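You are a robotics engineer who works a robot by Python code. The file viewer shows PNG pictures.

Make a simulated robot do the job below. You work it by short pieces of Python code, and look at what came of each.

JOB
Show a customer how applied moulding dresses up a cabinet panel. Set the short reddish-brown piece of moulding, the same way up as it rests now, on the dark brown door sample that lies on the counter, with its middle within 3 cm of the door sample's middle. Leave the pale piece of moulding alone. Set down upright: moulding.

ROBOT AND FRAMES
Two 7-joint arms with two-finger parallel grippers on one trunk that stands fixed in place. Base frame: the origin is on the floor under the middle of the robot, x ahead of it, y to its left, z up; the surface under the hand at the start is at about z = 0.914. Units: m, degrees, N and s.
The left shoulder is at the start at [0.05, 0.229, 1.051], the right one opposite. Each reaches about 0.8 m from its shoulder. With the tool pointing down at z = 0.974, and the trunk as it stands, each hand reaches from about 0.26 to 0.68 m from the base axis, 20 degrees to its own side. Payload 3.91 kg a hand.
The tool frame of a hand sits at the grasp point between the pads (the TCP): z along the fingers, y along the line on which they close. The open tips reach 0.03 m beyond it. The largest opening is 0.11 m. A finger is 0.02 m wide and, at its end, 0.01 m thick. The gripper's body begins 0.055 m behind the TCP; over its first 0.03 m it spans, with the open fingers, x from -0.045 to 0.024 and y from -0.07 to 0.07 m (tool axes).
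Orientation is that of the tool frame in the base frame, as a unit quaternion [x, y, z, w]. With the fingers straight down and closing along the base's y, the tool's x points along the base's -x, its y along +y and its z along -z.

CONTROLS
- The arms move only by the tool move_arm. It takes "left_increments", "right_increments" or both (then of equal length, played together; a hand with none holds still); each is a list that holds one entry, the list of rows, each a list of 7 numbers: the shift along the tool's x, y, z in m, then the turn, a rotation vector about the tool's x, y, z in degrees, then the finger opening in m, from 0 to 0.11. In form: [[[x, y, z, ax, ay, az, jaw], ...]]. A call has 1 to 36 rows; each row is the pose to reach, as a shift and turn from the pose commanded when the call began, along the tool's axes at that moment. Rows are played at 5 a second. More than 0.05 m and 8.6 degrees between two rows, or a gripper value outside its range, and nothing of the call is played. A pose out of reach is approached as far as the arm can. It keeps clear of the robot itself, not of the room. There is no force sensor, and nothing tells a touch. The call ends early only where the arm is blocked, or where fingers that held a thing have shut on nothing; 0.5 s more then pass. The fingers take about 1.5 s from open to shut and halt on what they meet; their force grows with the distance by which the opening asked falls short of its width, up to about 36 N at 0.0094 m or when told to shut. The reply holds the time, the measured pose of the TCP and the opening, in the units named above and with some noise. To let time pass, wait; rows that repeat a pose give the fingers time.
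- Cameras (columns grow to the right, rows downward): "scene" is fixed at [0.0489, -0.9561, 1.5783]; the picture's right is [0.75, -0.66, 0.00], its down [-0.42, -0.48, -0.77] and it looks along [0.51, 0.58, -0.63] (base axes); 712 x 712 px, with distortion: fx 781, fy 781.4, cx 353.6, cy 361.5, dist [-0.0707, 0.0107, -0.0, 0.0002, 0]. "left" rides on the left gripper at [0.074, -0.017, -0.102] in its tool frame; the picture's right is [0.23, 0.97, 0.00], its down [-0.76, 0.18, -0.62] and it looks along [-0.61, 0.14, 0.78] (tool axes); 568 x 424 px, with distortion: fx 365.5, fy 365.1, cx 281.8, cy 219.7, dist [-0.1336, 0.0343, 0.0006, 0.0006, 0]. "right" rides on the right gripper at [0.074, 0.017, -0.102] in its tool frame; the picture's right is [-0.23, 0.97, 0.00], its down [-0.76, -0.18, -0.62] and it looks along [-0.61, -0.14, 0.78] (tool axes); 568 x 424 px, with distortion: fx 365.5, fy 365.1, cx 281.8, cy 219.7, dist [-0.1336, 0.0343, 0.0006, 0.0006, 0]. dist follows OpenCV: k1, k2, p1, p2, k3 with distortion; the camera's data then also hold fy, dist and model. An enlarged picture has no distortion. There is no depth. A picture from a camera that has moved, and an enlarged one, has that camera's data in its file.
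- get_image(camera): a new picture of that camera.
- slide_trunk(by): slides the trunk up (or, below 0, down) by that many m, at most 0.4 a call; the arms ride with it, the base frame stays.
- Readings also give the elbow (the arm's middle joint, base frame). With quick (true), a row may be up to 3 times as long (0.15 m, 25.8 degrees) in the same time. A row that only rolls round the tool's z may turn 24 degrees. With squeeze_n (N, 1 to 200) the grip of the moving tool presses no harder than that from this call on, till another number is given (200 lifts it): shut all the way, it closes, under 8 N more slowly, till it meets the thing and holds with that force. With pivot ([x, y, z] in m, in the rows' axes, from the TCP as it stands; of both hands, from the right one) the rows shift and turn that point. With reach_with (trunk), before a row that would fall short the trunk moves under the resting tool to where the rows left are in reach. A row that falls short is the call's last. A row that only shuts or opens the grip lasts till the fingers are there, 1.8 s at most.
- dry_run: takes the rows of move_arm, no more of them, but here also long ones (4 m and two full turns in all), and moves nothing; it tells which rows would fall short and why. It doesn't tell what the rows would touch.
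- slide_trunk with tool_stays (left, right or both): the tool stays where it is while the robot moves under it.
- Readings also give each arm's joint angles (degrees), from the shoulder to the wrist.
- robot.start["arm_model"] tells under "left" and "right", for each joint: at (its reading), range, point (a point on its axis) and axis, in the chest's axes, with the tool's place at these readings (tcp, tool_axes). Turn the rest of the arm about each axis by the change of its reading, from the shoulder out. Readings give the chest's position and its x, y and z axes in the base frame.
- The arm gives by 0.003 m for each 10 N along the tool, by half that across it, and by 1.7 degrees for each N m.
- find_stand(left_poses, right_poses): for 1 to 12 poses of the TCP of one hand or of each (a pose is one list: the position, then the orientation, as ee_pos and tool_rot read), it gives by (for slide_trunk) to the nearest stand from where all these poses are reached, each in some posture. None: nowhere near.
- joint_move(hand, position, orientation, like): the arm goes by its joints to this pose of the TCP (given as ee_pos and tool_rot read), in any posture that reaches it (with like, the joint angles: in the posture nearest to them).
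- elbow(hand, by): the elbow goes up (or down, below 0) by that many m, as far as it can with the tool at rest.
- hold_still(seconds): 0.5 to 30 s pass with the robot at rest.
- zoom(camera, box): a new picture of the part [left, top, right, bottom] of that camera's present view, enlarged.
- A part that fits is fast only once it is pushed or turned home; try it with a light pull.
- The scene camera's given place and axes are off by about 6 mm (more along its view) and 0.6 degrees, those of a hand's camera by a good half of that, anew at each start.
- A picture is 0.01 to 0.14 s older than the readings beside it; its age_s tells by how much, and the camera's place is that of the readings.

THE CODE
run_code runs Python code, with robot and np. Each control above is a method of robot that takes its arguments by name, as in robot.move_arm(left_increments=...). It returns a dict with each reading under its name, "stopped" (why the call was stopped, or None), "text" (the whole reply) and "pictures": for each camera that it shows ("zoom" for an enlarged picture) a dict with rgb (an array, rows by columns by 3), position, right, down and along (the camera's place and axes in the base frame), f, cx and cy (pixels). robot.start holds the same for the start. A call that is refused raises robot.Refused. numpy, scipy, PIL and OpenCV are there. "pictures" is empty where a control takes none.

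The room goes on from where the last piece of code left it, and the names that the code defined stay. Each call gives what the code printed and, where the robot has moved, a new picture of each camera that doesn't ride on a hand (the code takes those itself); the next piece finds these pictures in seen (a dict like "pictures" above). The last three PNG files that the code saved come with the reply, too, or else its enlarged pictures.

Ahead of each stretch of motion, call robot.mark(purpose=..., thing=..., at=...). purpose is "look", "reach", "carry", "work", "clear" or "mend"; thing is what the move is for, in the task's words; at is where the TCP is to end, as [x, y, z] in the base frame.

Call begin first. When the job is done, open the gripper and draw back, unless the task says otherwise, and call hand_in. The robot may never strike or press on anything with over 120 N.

Request:
begin()

```text
The code runs in /workdir/runs/start0.
clock: 0.0
left_ee_pos: [0.4165, -0.0046, 1.2579]
left_tool_rot: [-0.001, 1.0, -0.001, 0.0]
left_width: 0.1103
left_joint angles: [147.7, -7.1, -120.4, 38.9, 153.2, -115.2, 44.5]
left_elbow: [0.2206, 0.1716, 1.302]
right_ee_pos: [0.2998, -0.3339, 1.2639]
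right_tool_rot: [0.0, 1.0, 0.0, 0.0]
right_width: 0.1099
right_joint angles: [5.6, 145.5, 23.7, 82.1, -31.7, 115.2, -163.9]
right_elbow: [0.0438, -0.3948, 1.3119]
trunk travel left (down, up): [-0.271, 0.232]
chest position: [0.0, 0.0005, 1.051]
chest axes: [[1.0, 0.0, 0.0], [0.0, 1.0, 0.0], [0.0, 0.0, 1.0]]
at 0 s; pictures: scene
```

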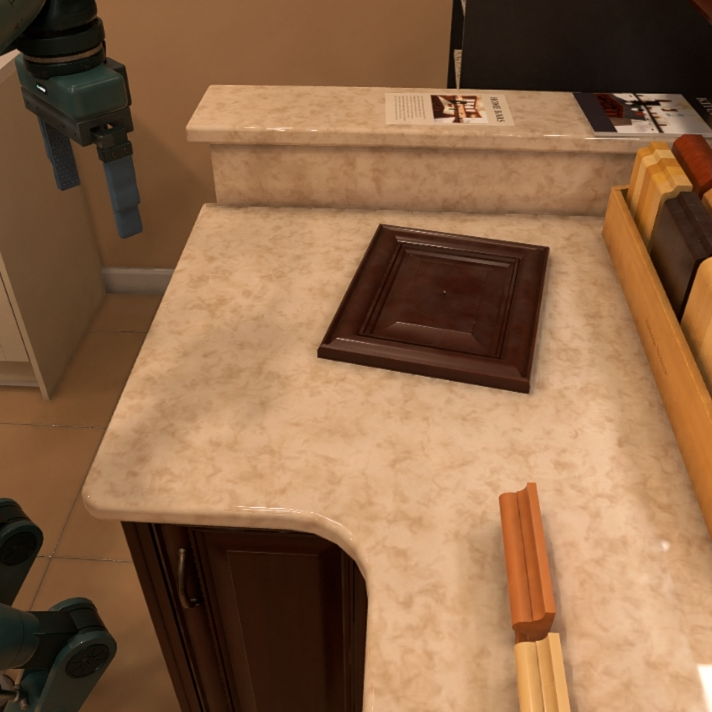

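```python
from PIL import Image
import cv2
print(robot.start.keys())
print({k:v for k,v in robot.start['pictures']['scene'].items() if k!='rgb'})
print(robot.start['arm_model'])
z1=robot.zoom(camera='scene',box=[430,460,682,712])
L0=robot.get_image(camera='left');R0=robot.get_image(camera='right')
Image.fromarray(z1['pictures']['zoom']['rgb']).save('z1.png')
Image.fromarray(L0['pictures']['left']['rgb']).save('L0.png')
Image.fromarray(R0['pictures']['right']['rgb']).save('R0.png')
for p in (z1['pictures']['zoom'],L0['pictures']['left'],R0['pictures']['right']):
    print({k:v for k,v in p.items() if k!='rgb'},p['rgb'].shape)
```

```text
dict_keys(['stopped', 'text', 'clock', 'left_ee_pos', 'left_tool_rot', 'left_width', 'left_joint angles', 'left_elbow', 'right_ee_pos', 'right_tool_rot', 'right_width', 'right_joint angles', 'right_elbow', 'trunk travel left (down, up)', 'chest position', 'chest axes', 'pictures', 'arm_model'])
{'position': array([ 0.0489, -0.9561,  1.5783]), 'right': array([ 0.7503, -0.6612,  0.    ]), 'down': array([-0.4188, -0.4752, -0.7738]), 'along': array([ 0.5116,  0.5806, -0.6334]), 'f': 781.0, 'cx': 353.6, 'cy': 361.5, 'fy': 781.4, 'dist': array([-0.0707,  0.0107, -0.    ,  0.0002,  0.    ]), 'model': 'radial', 'age_s': 0.092}
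{'left': {'at': [147.74, -7.07, -120.39, 38.88, 153.17, -115.17, 44.51], 'range': [[-66.0, 170.0], [-23.0, 147.0], [-147.0, 147.0], [2.0, 144.0], [-164.0, 164.0], [-115.0, 115.0], [-172.0, 172.0]], 'point': [[0.05, 0.1646, 0.0], [0.05, 0.229, 0.0], [0.0993, 0.2176, 0.078], [0.2216, 0.1737, 0.253], [0.2845, 0.1247, 0.3101], [0.4161, -0.0044, 0.3973], [0.4162, -0.0045, 0.3423]], 'axis': [[0.0, -1.0, 0.0], [-0.8456, 0.0, 0.5338], [-0.5297, 0.1231, -0.8392], [0.7627, 0.502, -0.4078], [-0.6453, 0.6332, -0.4274], [-0.7002, -0.7139, -0.0004], [-0.002, 0.0014, 1.0]], 'slides': [False, False, False, False, False, False, False], 'tcp': [0.4165, -0.0047, 0.2073], 'tool_axes': [[-1.0, -0.001, -0.002], [-0.001, 1.0, -0.0014], [0.002, -0.0014, -1.0]]}, 'right': {'at': [5.59, 145.54, 23.72, 82.11, -31.74, 115.16, -163.93], 'range': [[-66.0, 170.0], [-23.0, 147.0], [-147.0, 147.0], [2.0, 144.0], [-164.0, 164.0], [-115.0, 115.0], [-172.0, 172.0]], 'point': [[0.05, -0.1646, 0.0], [0.05, -0.229, 0.0], [0.0425, -0.2816, 0.0763], [0.0429, -0.3978, 0.2607], [0.1223, -0.3858, 0.3169], [0.2997, -0.3346, 0.4037], [0.2997, -0.3346, 0.3487]], 'axis': [[0.0, -1.0, 0.0], [-0.9952, 0.0, -0.0975], [-0.0804, -0.5658, 0.8206], [-0.4508, 0.7549, 0.4763], [0.8696, 0.2508, 0.4254], [-0.2773, 0.9608, 0.0003], [0.0002, 0.0003, -1.0]], 'slides': [False, False, False, False, False, False, False], 'tcp': [0.2997, -0.3346, 0.2137], 'tool_axes': [[-1.0, -0.0005, -0.0002], [-0.0005, 1.0, 0.0003], [0.0002, 0.0003, -1.0]]}}
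{'position': array([ 0.0489, -0.9561,  1.5783]), 'right': array([ 0.7503, -0.6612,  0.    ]), 'down': array([-0.4188, -0.4752, -0.7738]), 'along': array([ 0.5116,  0.5806, -0.6334]), 'f': 2129.4, 'cx': -208.2, 'cy': -269.1, 'age_s': 0.092} (712, 712, 3)
{'position': array([ 0.3442, -0.0214,  1.3598]), 'right': array([-0.2288,  0.9735, -0.0027]), 'down': array([0.7597, 0.1804, 0.6247]), 'along': array([ 0.6087,  0.1409, -0.7808]), 'f': 365.5, 'cx': 281.8, 'cy': 219.7, 'fy': 365.1, 'dist': array([-0.1336,  0.0343,  0.0006,  0.0006,  0.    ]), 'model': 'radial', 'age_s': 0.029} (424, 568, 3)
{'position': array([ 0.2267, -0.3175,  1.3663]), 'right': array([ 2.262e-01,  9.741e-01, -4.000e-04]), 'down': array([ 0.7616, -0.1766,  0.6235]), 'along': array([ 0.6072, -0.1413, -0.7818]), 'f': 365.5, 'cx': 281.8, 'cy': 219.7, 'fy': 365.1, 'dist': array([-0.1336,  0.0343,  0.0006,  0.0006,  0.    ]), 'model': 'radial', 'age_s': 0.019} (424, 568, 3)
at 0 s; pictures: z1.png, L0.png, R0.png
```

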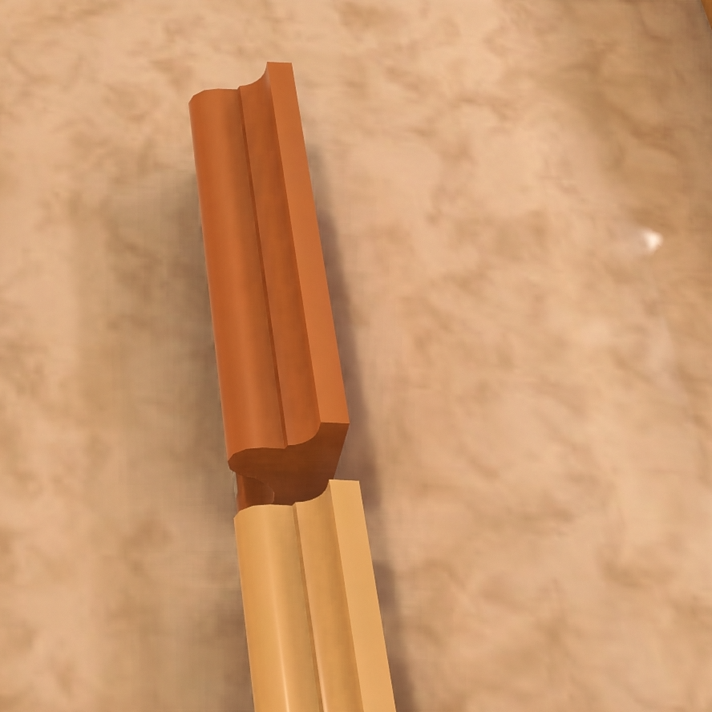

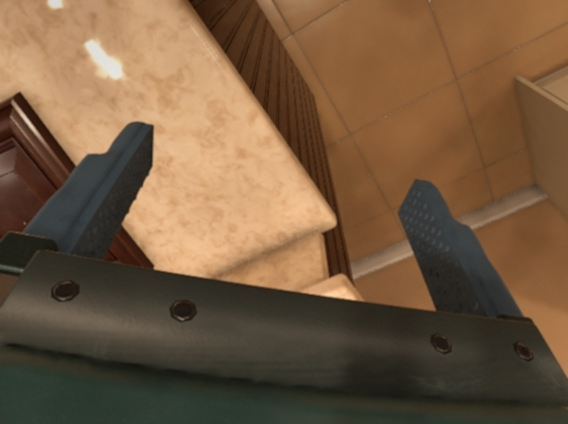

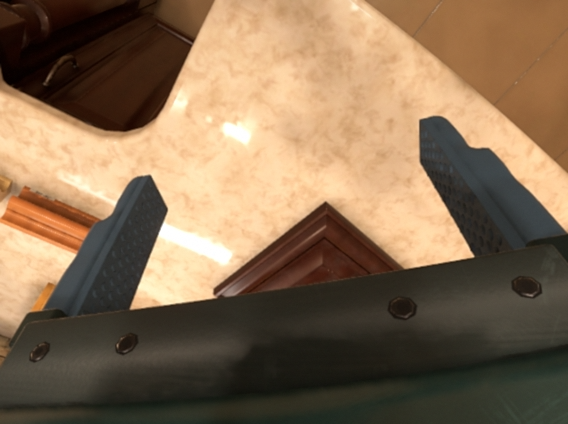

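```python
def ray(p,uv):
    uv=np.array(uv,float)
    K=np.array([[p['f'],0,p['cx']],[0,p.get('fy',p['f']),p['cy']],[0,0,1]])
    d=p.get('dist',None)
    n=cv2.undistortPoints(uv.reshape(1,1,2),K,None if d is None else np.array(d,float)).ravel()
    r=n[0]*np.array(p['right'])+n[1]*np.array(p['down'])+np.array(p['along'])
    return np.array(p['position']),r/np.linalg.norm(r)
def onz(p,uv,z):
    o,r=ray(p,uv); return o+r*(z-o[2])/r[2]
def proj(p,X):
    X=np.atleast_2d(X)-np.array(p['position'])
    c=np.stack([X@np.array(p['right']),X@np.array(p['down']),X@np.array(p['along'])],1)
    K=np.array([[p['f'],0,p['cx']],[0,p.get('fy',p['f']),p['cy']],[0,0,1]])
    d=p.get('dist',None)
    return cv2.projectPoints(c,np.zeros(3),np.zeros(3),K,np.zeros(5) if d is None else np.array(d,float))[0].reshape(-1,2)
def tri(*obs):
    A=np.zeros((3,3));b=np.zeros(3);rs=[]
    for p,uv in obs:
        o,r=ray(p,uv);M=np.eye(3)-np.outer(r,r);A+=M;b+=M@o;rs.append((o,M))
    X=np.linalg.solve(A,b)
    return X,[np.linalg.norm(M@(X-o)) for o,M in rs]
np.set_printoptions(precision=4,suppress=True)
S=robot.start['pictures']['scene'];Z1=z1['pictures']['zoom'];PR=R0['pictures']['right'];PL=L0['pictures']['left']
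for uv in [(380,224),(549,247),(529,385),(318,351)]:
    print('door',onz(S,uv,0.93))
for uv in [(268,62),(292,63),(349,423),(321,422),(190,100),(228,462),(335,478)]:
    print(uv,onz(Z1,uv,0.914),onz(Z1,uv,0.96))
z2=robot.zoom(camera='scene',box=[300,180,570,450]);Z2=z2['pictures']['zoom']
z3=robot.zoom(camera='right',box=[0,150,140,290]);Z3=z3['pictures']['zoom']
z4=robot.zoom(camera='scene',box=[480,570,600,690]);Z4=z4['pictures']['zoom']
for n,p in (('z2',Z2),('z3',Z3),('z4',Z4)): Image.fromarray(p['rgb']).save(n+'.png')
```

```text
door [ 0.8459 -0.1185  0.93  ]
door [ 1.0003 -0.3516  0.93  ]
door [ 0.7084 -0.5442  0.93  ]
door [ 0.5515 -0.3139  0.93  ]
(268, 62) [ 0.5903 -0.6398  0.914 ] [ 0.5528 -0.6617  0.96  ]
(292, 63) [ 0.5973 -0.6467  0.914 ] [ 0.5593 -0.6682  0.96  ]
(349, 423) [ 0.4782 -0.7661  0.914 ] [ 0.4484 -0.7792  0.96  ]
(321, 422) [ 0.4711 -0.7593  0.914 ] [ 0.4418 -0.7729  0.96  ]
(190, 100) [ 0.5503 -0.6319  0.914 ] [ 0.5156 -0.6543  0.96  ]
(228, 462) [ 0.4342 -0.7477  0.914 ] [ 0.4075 -0.7622  0.96  ]
(335, 478) [ 0.4571 -0.7761  0.914 ] [ 0.4289 -0.7886  0.96  ]
at 0 s; pictures: z2.png, z3.png, z4.png
```

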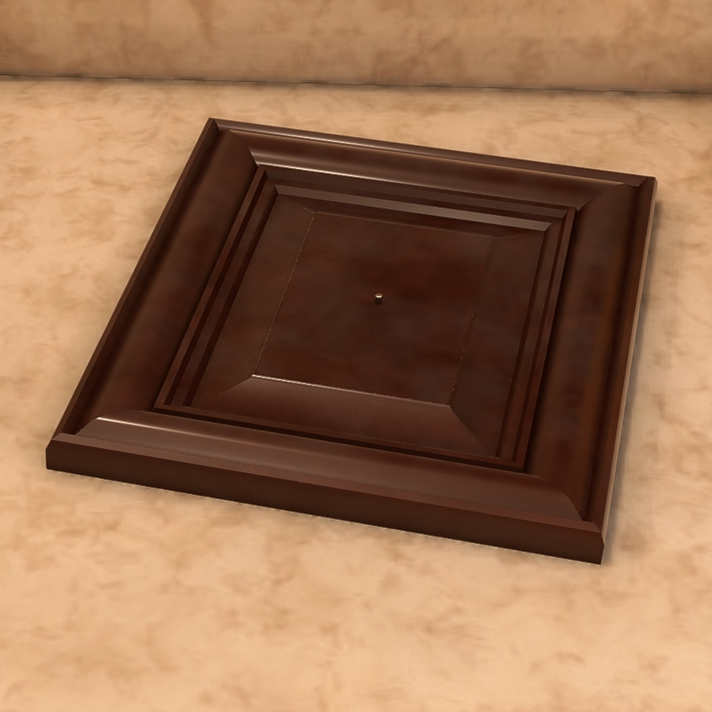

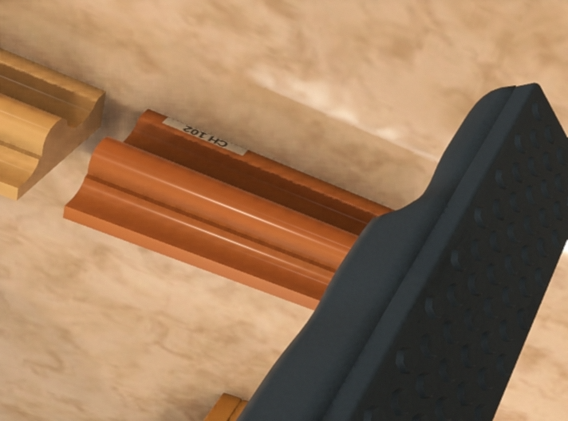

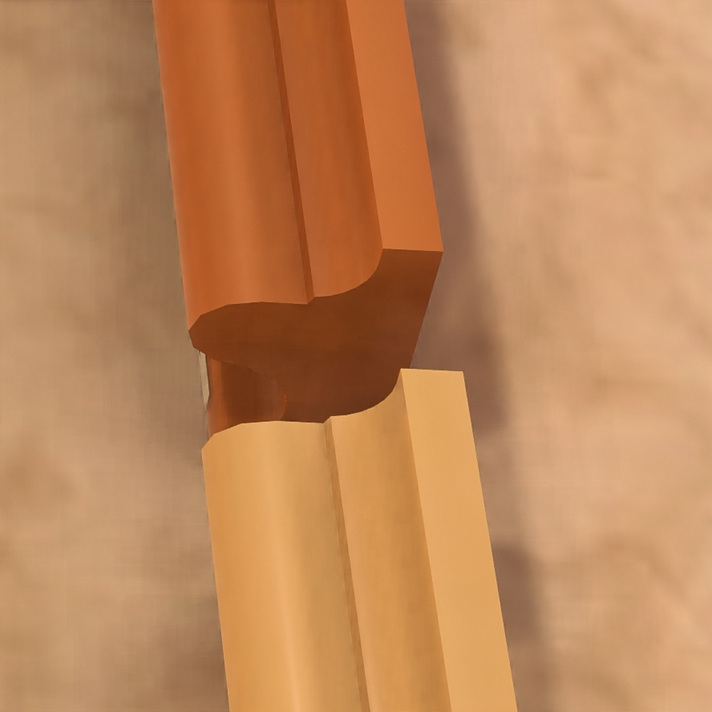

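```python
z5=robot.zoom(camera='scene',box=[384,232,504,352]);Z5=z5['pictures']['zoom']
z6=robot.zoom(camera='right',box=[0,165,95,236]);Z6=z6['pictures']['zoom']
z7=robot.zoom(camera='right',box=[200,170,420,335]);Z7=z7['pictures']['zoom']
for n,p in (('z5',Z5),('z6',Z6),('z7',Z7)): Image.fromarray(p['rgb']).resize((p['rgb'].shape[1]*2,p['rgb'].shape[0]*2),Image.LANCZOS).save(n+'.png')
print(tri((Z4,(442,252)),(Z3,(64,216))))
print(tri((Z4,(384,248)),(Z3,(67,206))))
print(tri((Z4,(464,372)),(Z3,(17,199))))
```

```text
(array([ 0.4331, -0.7864,  0.9848]), [np.float64(0.0007294956979084951), np.float64(0.0007294956979086159)])
(array([ 0.4276, -0.7801,  0.9848]), [np.float64(0.0011783877138310894), np.float64(0.0011783877138310484)])
(array([ 0.4192, -0.8008,  0.9847]), [np.float64(0.0006180629366115279), np.float64(0.000618062936611571)])
at 0 s; pictures: z5.png, z6.png, z7.png
```

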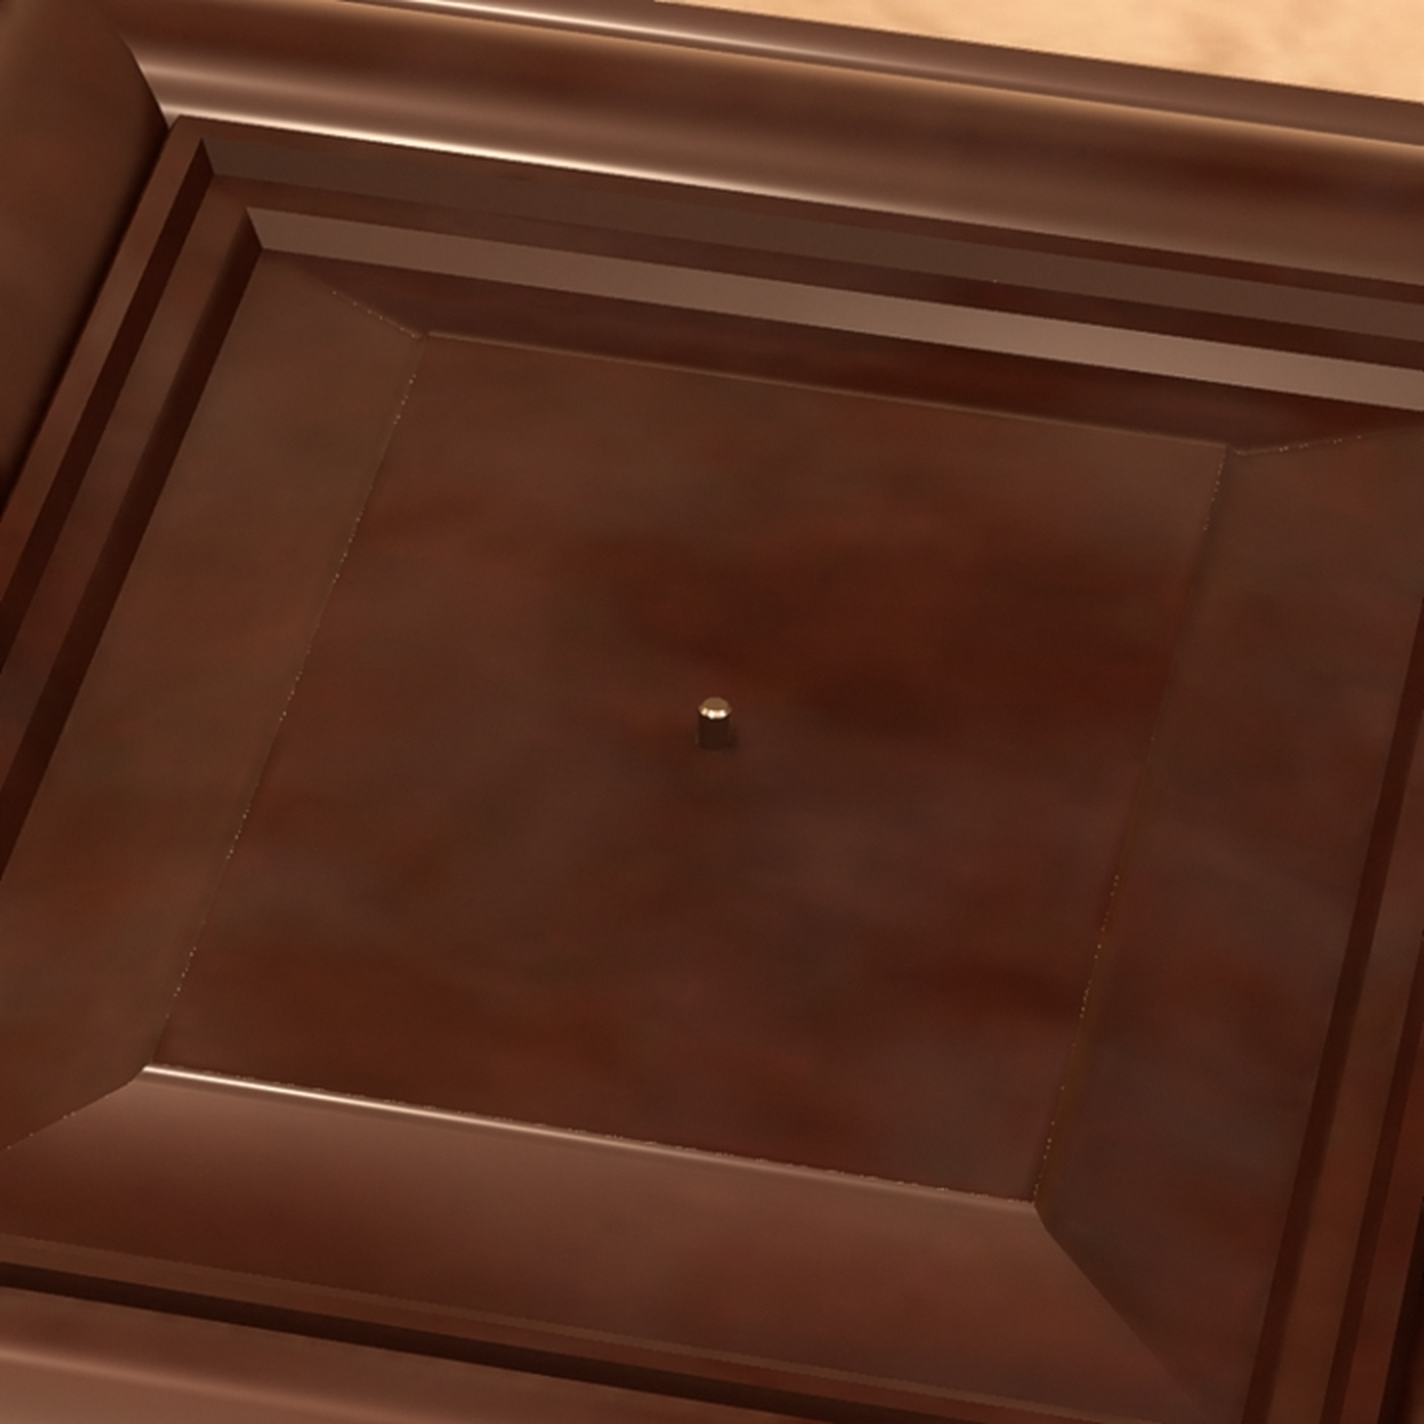

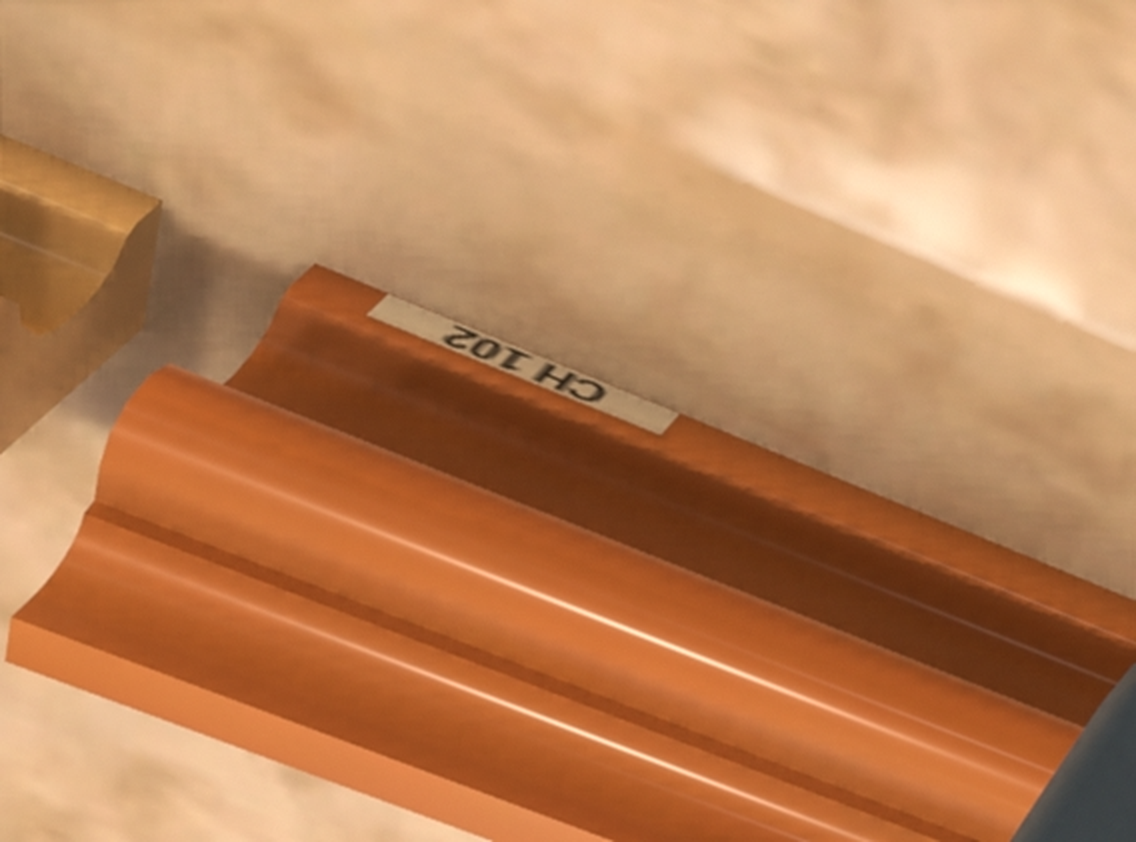

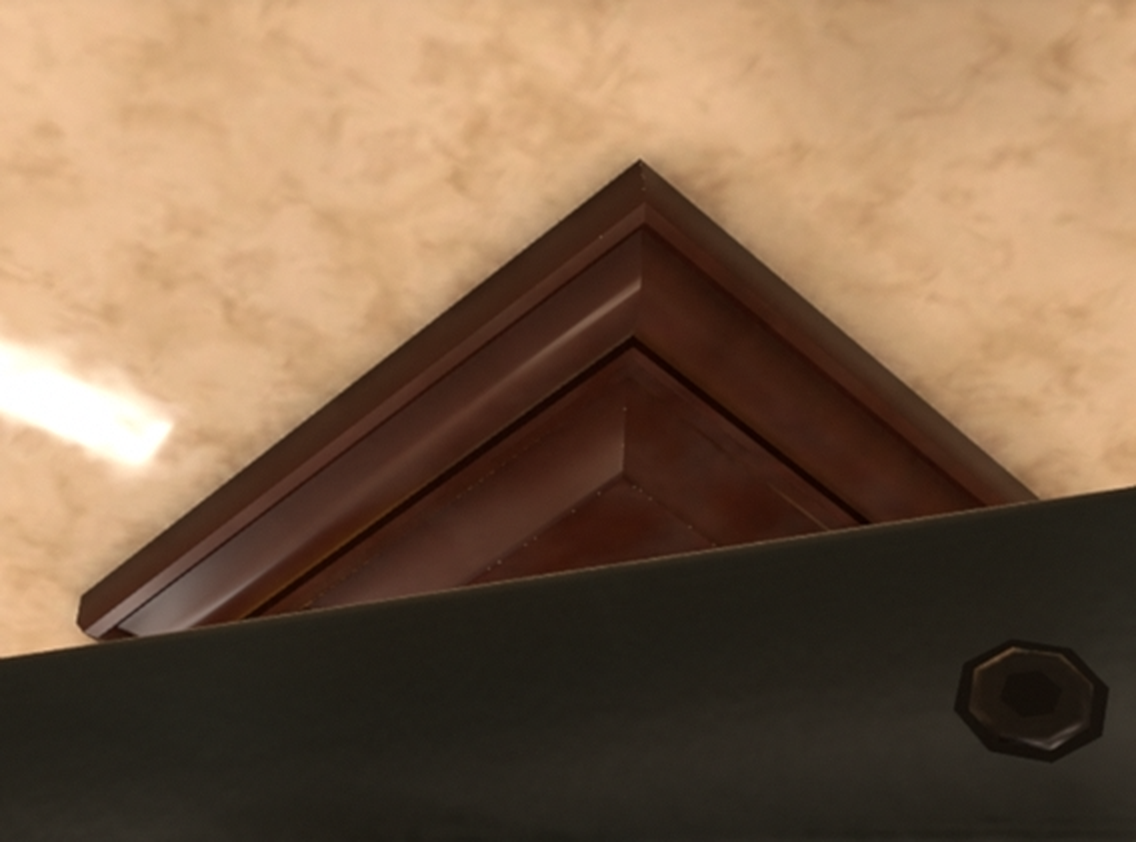

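```python
A,_=tri((Z4,(442,252)),(Z6,(3.5,330)));print(A,_)
B=onz(Z1,(292,63),A[2]);print(B, np.linalg.norm(B-A), np.degrees(np.arctan2(*(B-A)[1::-1])))
u=(B-A)/np.linalg.norm(B-A); n=np.array([-u[1],u[0],0])
def onplane(p,uv,P0,N):
    o,r=ray(p,uv);return o+r*((P0-o)@N)/(r@N)
print('profile from right cam')
for uv in [(7,660),(14,616),(55,572),(85,515),(95,500),(108,440),(128,398),(165,365),(225,385),(265,335),(285,292),(315,264)]:
    X=onplane(Z6,np.array(uv)/2,A,u);print(uv,round((X-A)@n,4),round(X[2],4))
print('profile from scene')
for uv in [(442,252),(384,248),(370,277),(315,297),(308,303),(260,302),(215,309),(189,330),(192,346),(240,365),(280,385),(286,410),(410,368)]:
    X=onplane(Z4,uv,A,u);print(uv,round((X-A)@n,4),round(X[2],4))
print('pale end')
P=tri((Z4,(464,372)),(Z3,(17,199)))[0]
for uv in [(162,202),(143,328),(0,455),(125,240),(40,335)]:
    X=onplane(Z6,np.array(uv)/2,P,u);print(uv,round((X-P)@n,4),round(X[2],4))
print('door corner bottom',tri((Z2,(46,468)),(Z7,(320,80))))
print('door corner top',tri((Z2,(58,433)),(Z7,(322,111))))
print('door corner2 bottom',tri((Z2,(601,563)),(Z7,(40,299))))
print('panel corner',tri((Z5,(75,533)),(Z7,(312,238))))
print('edge dir from right cam', onz(Z3,(64,216),A[2]),onz(Z3,(316,309),A[2]))
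```

```text
[ 0.4331 -0.7865  0.9853] [np.float64(0.0010406701004338987), np.float64(0.0010406701004339377)]
[ 0.5384 -0.68    0.9853] 0.14982275678121615 45.33375464327386
profile from right cam
(7, 660) -0.0021 0.9847
(14, 616) 0.0063 0.9843
(55, 572) 0.0074 0.976
(85, 515) 0.0139 0.9707
(95, 500) 0.0152 0.9687
(108, 440) 0.0258 0.9675
(128, 398) 0.031 0.9641
(165, 365) 0.0308 0.9562
(225, 385) 0.0136 0.9397
(265, 335) 0.0166 0.9309
(285, 292) 0.0224 0.9273
(315, 264) 0.0224 0.9201
profile from scene
(442, 252) 0.0004 0.9839
(384, 248) 0.0092 0.9842
(370, 277) 0.01 0.9763
(315, 297) 0.0175 0.9702
(308, 303) 0.0183 0.9685
(260, 302) 0.0255 0.9681
(215, 309) 0.032 0.9656
(189, 330) 0.0352 0.9595
(192, 346) 0.0342 0.9552
(240, 365) 0.0262 0.9506
(280, 385) 0.0193 0.9455
(286, 410) 0.0173 0.9385
(410, 368) 0.0002 0.9522
pale end
(162, 202) 0.0222 0.9197
(143, 328) -0.0027 0.92
(0, 455) -0.0026 0.9518
(125, 240) 0.0208 0.9278
(40, 335) 0.0161 0.9456
door corner bottom (array([ 0.5425, -0.3253,  0.9325]), [np.float64(0.001566493808429744), np.float64(0.0015664938084297719)])
door corner top (array([ 0.5495, -0.3272,  0.9526]), [np.float64(0.0017713011517657684), np.float64(0.0017713011517654545)])
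door corner2 bottom (array([ 0.6956, -0.5542,  0.9292]), [np.float64(0.0003635685682629483), np.float64(0.0003635685682629471)])
panel corner (array([ 0.6615, -0.3499,  0.9447]), [np.float64(2.8054944907014906e-05), np.float64(2.8054944907141517e-05)])
edge dir from right cam [ 0.4336 -0.7863  0.9853] [ 0.5171 -0.7035  0.9853]
at 0 s; pictures: none, as the robot has not moved
```

```python
def ortho(p,x0,x1,y0,y1,z=0.914,res=0.001):
    xs=np.arange(x0,x1,res);ys=np.arange(y1,y0,-res)
    G=np.stack(np.meshgrid(xs,ys),-1).reshape(-1,2);G=np.c_[G,np.full(len(G),z)]
    X=G-p['position'];c=np.stack([X@p['right'],X@p['down'],X@p['along']],1)
    a=c[:,0]/c[:,2];b=c[:,1]/c[:,2];r2=a*a+b*b
    d=p.get('dist',np.zeros(5))
    k=1+d[0]*r2+d[1]*r2*r2
    aa=a*k+2*d[2]*a*b+d[3]*(r2+2*a*a);bb=b*k+d[2]*(r2+2*b*b)+2*d[3]*a*b
    U=(aa*p['f']+p['cx']);V=(bb*p.get('fy',p['f'])+p['cy']);U[c[:,2]<0.01]=-10
    return cv2.remap(p['rgb'],U.reshape(len(ys),-1).astype('f4'),V.reshape(len(ys),-1).astype('f4'),cv2.INTER_CUBIC)
box=(0.2,1.05,-0.85,0.15)
for nme,p in (('oS',S),('oR',PR),('oL',PL)):
    Image.fromarray(ortho(p,*box)).save(nme+'.png')
print(onz(Z2,(46,468),.914),onz(Z7,(320,80),.914))
print(onz(Z2,(601,563),.914),onz(Z7,(40,299),.914))
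print(onz(Z6,(157.5,132),.914))
```

```text
[ 0.5546 -0.3081  0.914 ] [ 0.558  -0.3257  0.914 ]
[ 0.7113 -0.5446  0.914 ] [ 0.7114 -0.5624  0.914 ]
[ 0.4198 -0.7769  0.914 ]
at 0 s; pictures: oS.png, oR.png, oL.png
```

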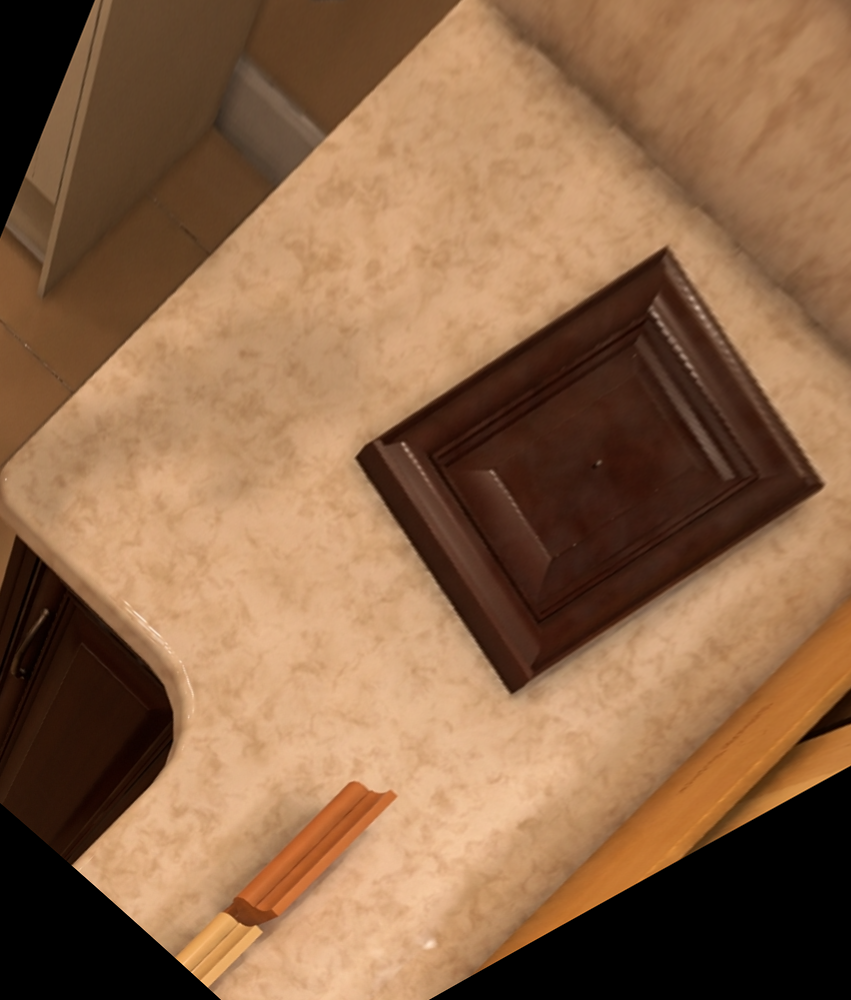

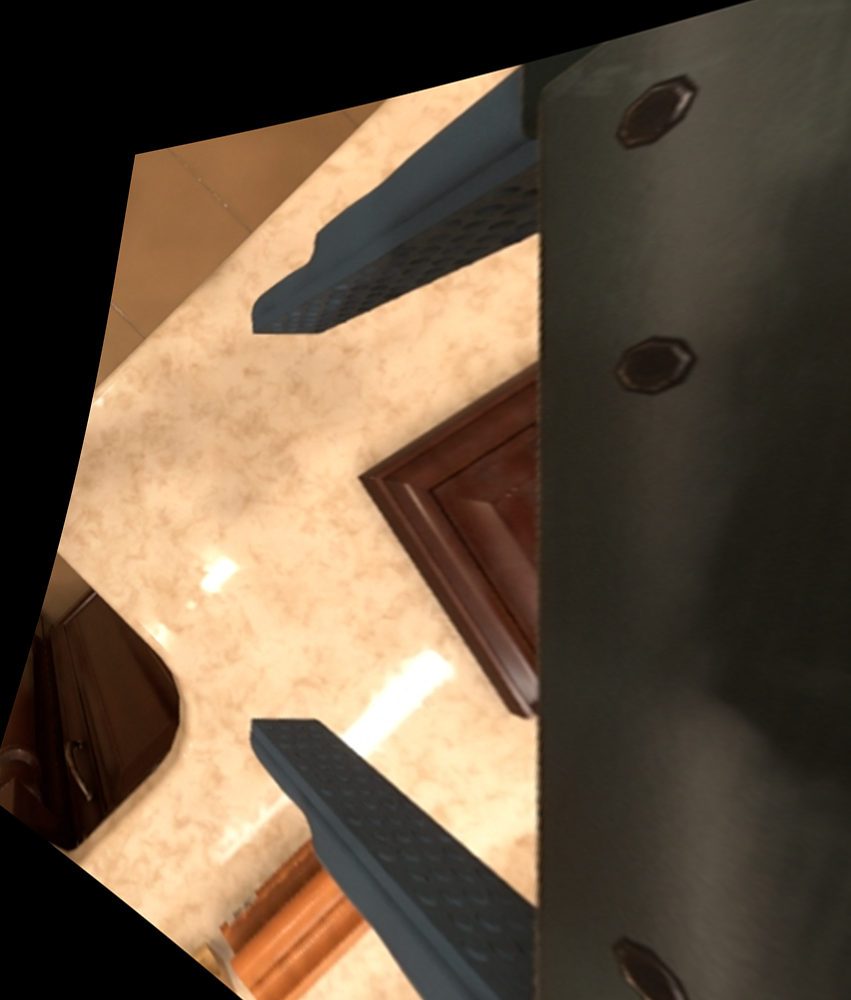

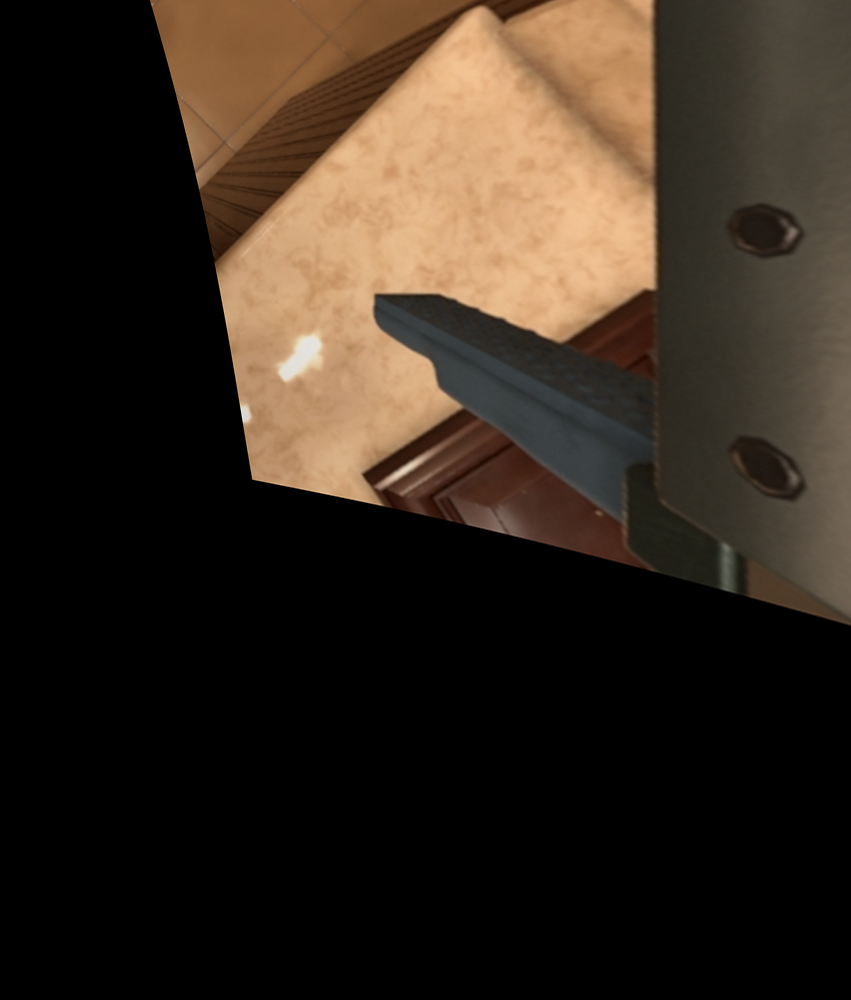

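```python
from scipy.spatial.transform import Rotation as Rot
from scipy.optimize import least_squares
def hp(im):
    g=np.log(im[...,2].astype('f4')+im[...,1]+10);return cv2.GaussianBlur(g,(0,0),1.5)-cv2.GaussianBlur(g,(0,0),7)
def match(p,q,box,z=0.914,h=22,s=32,step=25,thr=0.7):
    a=ortho(p,*box,z=z);b=ortho(q,*box,z=z);ha,hb=hp(a),hp(b);out=[]
    def ok(im): 
        im=im.astype(float);return (im[...,0].min()>125) and (im[...,2]/im[...,0]).min()>0.48 and im[...,2].max()<240
    for i in range(h+s,a.shape[0]-h-s,step):
        for j in range(h+s,a.shape[1]-h-s,step):
            if not ok(a[i-h-6:i+h+7,j-h-6:j+h+7]):continue
            r=cv2.matchTemplate(hb[i-h-s:i+h+s+1,j-h-s:j+h+s+1],ha[i-h:i+h+1,j-h:j+h+1],cv2.TM_CCOEFF_NORMED)
            _,m,_,(x,y)=cv2.minMaxLoc(r)
            if m<thr or min(x,y)<1 or max(x,y)>2*s-1:continue
            i2,j2=i+y-s,j+x-s
            if not ok(b[i2-h:i2+h+1,j2-h:j2+h+1]):continue
            dx=0.5*(r[y,x-1]-r[y,x+1])/(r[y,x-1]-2*m+r[y,x+1]);dy=0.5*(r[y-1,x]-r[y+1,x])/(r[y-1,x]-2*m+r[y+1,x])
            X1=[box[0]+j*.001,box[3]-i*.001,z];X2=[box[0]+(j2+dx)*.001,box[3]-(i2+dy)*.001,z]
            out.append((proj(p,X1)[0],proj(q,X2)[0],np.array(X1),np.array(X2)))
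    return out
mSR=match(S,PR,box);mSL=match(S,PL,box);mRL=match(PR,PL,box)
for m in (mSR,mSL,mRL):
    print(len(m))
    for e in m[::max(1,len(m)//8)]:print(e[2],e[3]-e[2])
Z8=robot.zoom(camera='scene',box=[20,110,160,250])['pictures']['zoom']
Z9=robot.zoom(camera='left',box=[0,80,200,280])['pictures']['zoom']
Z10=robot.zoom(camera='right',box=[110,30,470,300])['pictures']['zoom']
def sv(nm,p,k=2): Image.fromarray(p['rgb']).resize((p['rgb'].shape[1]*k,p['rgb'].shape[0]*k),Image.LANCZOS).save(nm+'.png')
sv('z8',Z8,1);sv('z9',Z9);sv('z10',Z10)
```

```text
144
[ 0.679 -0.129  0.914] [ 0.0009 -0.0237  0.    ]
[ 0.554 -0.204  0.914] [ 0.0024 -0.02    0.    ]
[ 0.429 -0.254  0.914] [ 0.0041 -0.0172  0.    ]
[ 0.429 -0.304  0.914] [ 0.004  -0.0165  0.    ]
[ 0.429 -0.354  0.914] [ 0.0036 -0.0152  0.    ]
[ 0.504 -0.404  0.914] [ 0.0021 -0.0162  0.    ]
[ 0.604 -0.454  0.914] [ 0.0003 -0.0171  0.    ]
[ 0.654 -0.554  0.914] [-0.     -0.0169  0.    ]
83
[0.679 0.096 0.914] [ 0.0024 -0.0254  0.    ]
[0.629 0.021 0.914] [ 0.0037 -0.0226  0.    ]
[ 0.679 -0.004  0.914] [ 0.003  -0.0228  0.    ]
[ 0.679 -0.029  0.914] [ 0.0031 -0.0223  0.    ]
[ 0.629 -0.054  0.914] [ 0.0041 -0.021   0.    ]
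[ 0.554 -0.079  0.914] [ 0.0058 -0.0194  0.    ]
[ 0.804 -0.079  0.914] [ 0.0006 -0.0227  0.    ]
[ 0.479 -0.129  0.914] [ 0.0071 -0.0175  0.    ]
[ 0.554 -0.254  0.914] [ 0.0061 -0.0165  0.    ]
13
[ 0.554 -0.229  0.914] [0.0036 0.0029 0.    ]
[ 0.579 -0.229  0.914] [0.0031 0.0026 0.    ]
[ 0.479 -0.254  0.914] [0.0033 0.0018 0.    ]
[ 0.504 -0.254  0.914] [0.0031 0.0018 0.    ]
[ 0.529 -0.254  0.914] [0.0029 0.0016 0.    ]
[ 0.554 -0.254  0.914] [0.0036 0.0023 0.    ]
[ 0.579 -0.254  0.914] [0.0037 0.0029 0.    ]
[ 0.479 -0.279  0.914] [0.0046 0.0029 0.    ]
[ 0.504 -0.279  0.914] [0.0043 0.0028 0.    ]
[ 0.529 -0.279  0.914] [0.0041 0.0026 0.    ]
[ 0.554 -0.279  0.914] [0.0036 0.0026 0.    ]
[ 0.504 -0.304  0.914] [0.0046 0.0036 0.    ]
[ 0.529 -0.304  0.914] [0.0043 0.0028 0.    ]
at 0 s; pictures: z8.png, z9.png, z10.png
```

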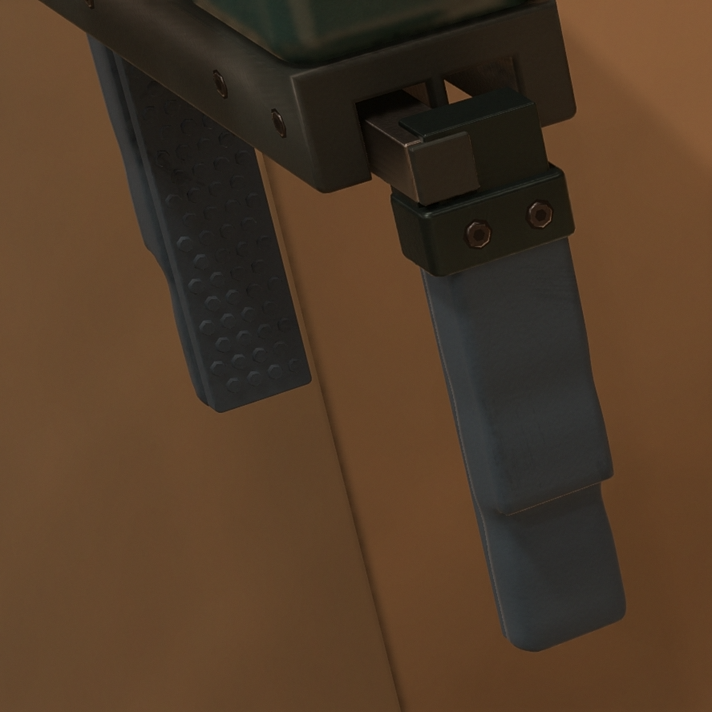

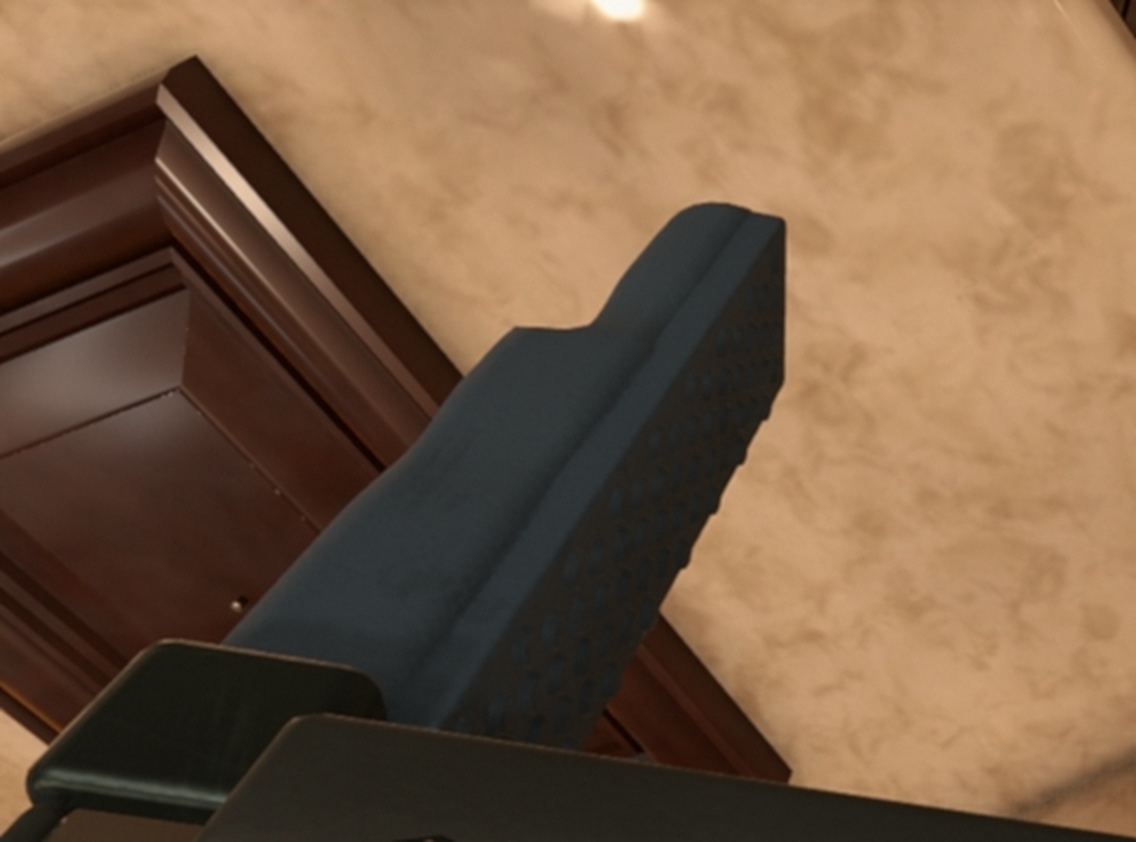

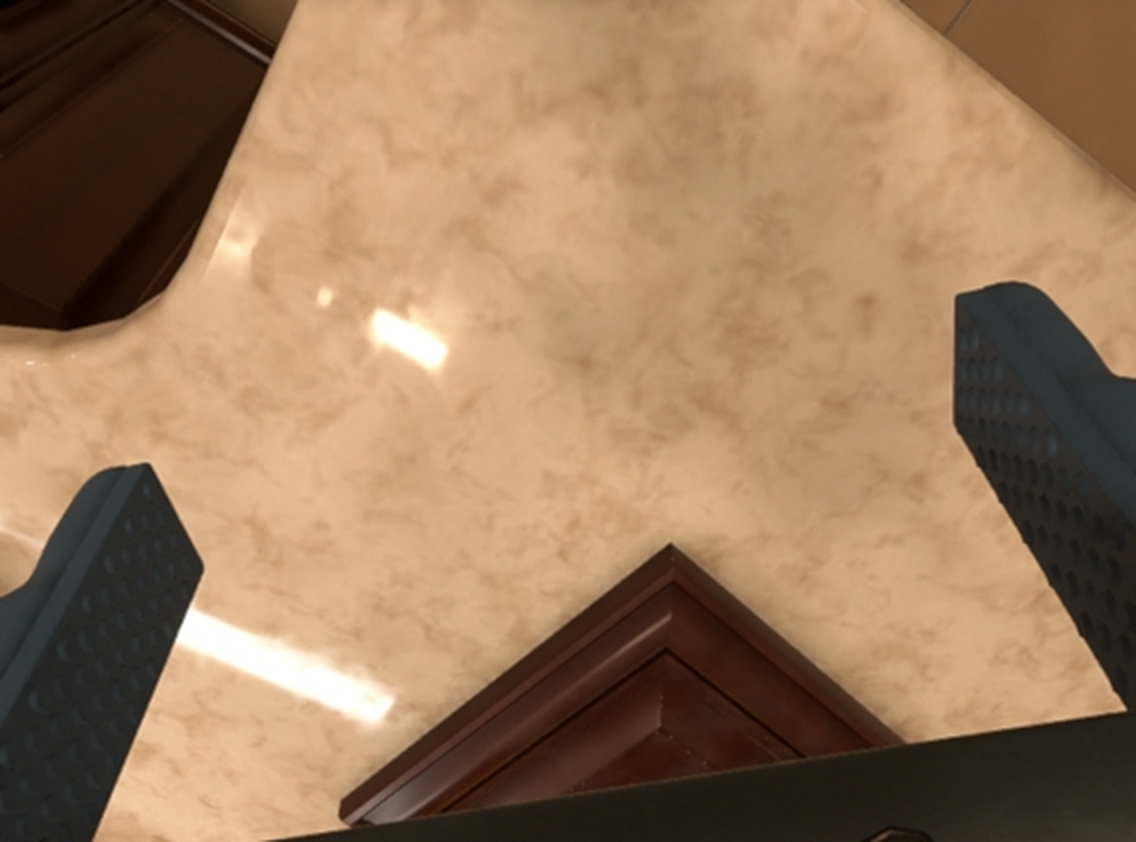

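```python
def corr(p,c):
    M=np.stack([p['right'],p['down'],p['along']],1)
    M2=M@Rot.from_rotvec(c[3:6]).as_matrix()
    q=dict(p);q['position']=np.array(p['position'])+M@c[:3];q['right'],q['down'],q['along']=M2.T
    return q
def nrm(p,uv):
    K=np.array([[p['f'],0,p['cx']],[0,p.get('fy',p['f']),p['cy']],[0,0,1]])
    d=p.get('dist',None)
    n_=cv2.undistortPoints(np.array(uv,float).reshape(-1,1,2),K,d).reshape(-1,2)
    return np.c_[n_,np.ones(len(n_))]
def planeX(p,N,z):
    r=N@np.stack([p['right'],p['down'],p['along']]);o=p['position'];return o+r*((z-o[2])/r[:,2])[:,None]
planar=[]
def addplanar(m,p,cp,q,cq):
    planar.append((p,cp,nrm(p,[e[0] for e in m]),q,cq,nrm(q,[e[1] for e in m])))
addplanar(mSR,S,0,PR,1);addplanar(mSL,S,0,PL,2);addplanar(mRL,PR,1,PL,2)
st=robot.start
def toolpose(p,cam):  # the tool pose behind a hand picture, from the nominal mount
    s=1 if cam==1 else -1
    Mt=MOUNT[cam];M=np.stack([p['right'],p['down'],p['along']],1);Rt=M@Mt[0].T
    return p['position']-Rt@Mt[1],Rt
MOUNT={}
for cam,rep,h in ((1,R0,'right'),(2,L0,'left')):
    p=rep['pictures'][h]
    src=rep if h+'_ee_pos' in rep else st
    Rt=Rot.from_quat(src[h+'_tool_rot']).as_matrix()
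    MOUNT[cam]=(Rt.T@np.stack([p['right'],p['down'],p['along']],1),Rt.T@(p['position']-np.array(src[h+'_ee_pos'])))
print(MOUNT)
tR=toolpose(Z10,1);tL=toolpose(Z9,2)
tips=[(Z10,1,tR,(1,-1),(74,231.5),.11),(Z10,1,tR,(-1,-1),(102.5,284),.11),(Z10,1,tR,(1,1),(477.5,147.5),.11),(Z10,1,tR,(-1,1),(477,213),.11),
      (Z9,2,tL,(1,-1),(392.5,109),.11),(Z9,2,tL,(-1,-1),(392.5,191),.11),
      (Z8,0,tR,(1,1),(217,413),.11),(Z8,0,tR,(-1,1),(313,381),.11)]
pts={'A':[(Z4,0,(442,252)),(Z6,1,(3.5,330))],'A2':[(Z4,0,(384,248)),(Z6,1,(7,308))],'P':[(Z4,0,(464,372)),(Z3,1,(17,199))],
 'panel':[(Z5,0,(75,533)),(Z7,1,(312,238)),(Z9,2,(89,195))],'pintop':[(Z5,0,(357,353)),(Z9,2,(118,303))],
 'dtop':[(Z2,0,(58,433)),(Z7,1,(322,111))],'dbot':[(Z2,0,(46,468)),(Z7,1,(320,80)),(Z9,2,(98,28))]}
def res(x):
    C=x[:18].reshape(3,6);z,w,L=x[18:21];r=[]
    r+=list(C[0]/np.array([.005,.005,.009,.008,.008,.008]))
    for k in (1,2): r+=list(C[k]/np.array([.003,.003,.004,.005,.005,.005]))
    r+=[(z-.914)/.001,(w-.01)/.002,(L-.03)/.002]
    for p,cp,N1,q,cq,N2 in planar:
        d=(planeX(corr(p,C[cp]),N1,z)-planeX(corr(q,C[cq]),N2,z))[:,:2]
        r+=list(d.ravel()/0.0005/max(1,np.sqrt(len(d)/20)))
    for p,c,t,s,uv,wd in tips:
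        X=t[0]+t[1]@np.array([s[0]*w,s[1]*wd/2,L]);o,d=ray(corr(p,C[c]),uv)
        r+=list(np.cross(X-o,d)/0.0007)
    for k,ob in pts.items():
        obs=[(corr(p,C[c]),uv) for p,c,uv in ob];X,_=tri(*obs)
        for p,uv in obs:
            o,d=ray(p,uv);r+=list(np.cross(X-o,d)/0.0007)
    return np.array(r)
x0=np.r_[np.zeros(18),.914,.01,.03]
def solve():
    global sol,CC,W
    sol=least_squares(res,x0,loss='soft_l1',f_scale=2,x_scale=0.003);CC=sol.x[:18].reshape(3,6)
    print(CC,sol.x[18:],sol.cost)
    W={}
    for k,ob in pts.items():
        W[k],e=tri(*[(corr(p,CC[c]),uv) for p,c,uv in ob]);print(k,W[k],np.array(e))
solve()
cs=lambda p:corr(p,CC[0]);cr=lambda p:corr(p,CC[1]);cl=lambda p:corr(p,CC[2])
A=W['A'];B=onz(cs(Z1),(292,63),A[2]);print(B, np.linalg.norm(B-A), np.degrees(np.arctan2(*(B-A)[1::-1])))
u=(B-A)/np.linalg.norm(B-A); n=np.array([-u[1],u[0],0])
for uv in [(7,660),(14,616),(55,572),(85,515),(95,500),(108,440),(128,398),(165,365),(225,385),(265,335),(285,292),(315,264)]:
    X=onplane(cr(Z6),np.array(uv)/2,A,u);print(uv,round((X-A)@n,4),round(X[2]-.914,4))
for uv in [(442,252),(384,248),(370,277),(315,297),(308,303),(260,302),(215,309),(189,330),(192,346),(240,365),(280,385),(286,410),(410,368)]:
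    X=onplane(cs(Z4),uv,A,u);print(uv,round((X-A)@n,4),round(X[2]-.914,4))
pc=np.array([onz(cs(Z5),np.array(uv)/2,W['panel'][2]) for uv in [(150,1066),(428,333),(1226,446),(1034,1201)]]);print(pc,pc.mean(0))
dc=np.array([onz(cs(Z2),uv,W['dtop'][2]) for uv in [(58,433),(213,118),(650,176),(596,523)]]);print(dc,dc.mean(0))
print('pin base',onz(cs(Z5),(357,369),W['panel'][2]))
```

```text
{1: (array([[-0.2262, -0.7616, -0.6072],
       [ 0.9741, -0.1766, -0.1413],
       [ 0.0004, -0.6235,  0.7818]]), array([ 0.0731,  0.0164, -0.1024])), 2: (array([[ 0.2269, -0.7601, -0.609 ],
       [ 0.974 ,  0.1776,  0.1412],
       [ 0.0008, -0.6251,  0.7805]]), array([ 0.0723, -0.0169, -0.1019]))}
[[ 0.0063  0.0001  0.0053 -0.0084  0.0027  0.0062]
 [-0.0001 -0.0024  0.0005  0.001   0.0017 -0.0021]
 [-0.0013 -0.0034 -0.0038  0.003   0.0003  0.0052]] [0.9142 0.0097 0.0298] 30.917699221199832
A [ 0.4362 -0.7925  0.9779] [0.0003 0.0003]
A2 [ 0.4301 -0.7862  0.9778] [0.0002 0.0002]
P [ 0.422  -0.8068  0.9776] [0.0002 0.0002]
panel [ 0.6748 -0.3503  0.9271] [0.0007 0.0009 0.0006]
pintop [ 0.7713 -0.3496  0.9325] [0.0001 0.0001]
dtop [ 0.5613 -0.3263  0.9342] [0.001 0.001]
dbot [ 0.5537 -0.3245  0.914 ] [0.0006 0.0005 0.0001]
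[ 0.542  -0.6871  0.9779] 0.14938037155713083 44.895770893947436
(7, 660) -0.0007 0.0637
(14, 616) 0.0081 0.0635
(55, 572) 0.0093 0.0552
(85, 515) 0.016 0.0499
(95, 500) 0.0173 0.048
(108, 440) 0.0284 0.047
(128, 398) 0.0337 0.0437
(165, 365) 0.0336 0.0356
(225, 385) 0.0158 0.0186
(265, 335) 0.0189 0.0098
(285, 292) 0.0249 0.0063
(315, 264) 0.025 -0.001
(442, 252) 0.0001 0.0635
(384, 248) 0.0088 0.0638
(370, 277) 0.0097 0.0558
(315, 297) 0.0171 0.0497
(308, 303) 0.0179 0.0479
(260, 302) 0.0252 0.0475
(215, 309) 0.0317 0.045
(189, 330) 0.0348 0.0388
(192, 346) 0.0338 0.0344
(240, 365) 0.0258 0.0297
(280, 385) 0.0189 0.0246
(286, 410) 0.017 0.0175
(410, 368) -0.0002 0.0313
[[ 0.6741 -0.3511  0.9271]
 [ 0.8118 -0.2613  0.9271]
 [ 0.8685 -0.3484  0.9271]
 [ 0.7315 -0.4375  0.9271]] [ 0.7715 -0.3496  0.9271]
[[ 0.5601 -0.3268  0.9342]
 [ 0.834  -0.1499  0.9342]
 [ 0.9803 -0.374   0.9342]
 [ 0.7068 -0.5515  0.9342]] [ 0.7703 -0.3506  0.9342]
pin base [ 0.7721 -0.3493  0.9271]
at 0 s; pictures: none, as the robot has not moved
```

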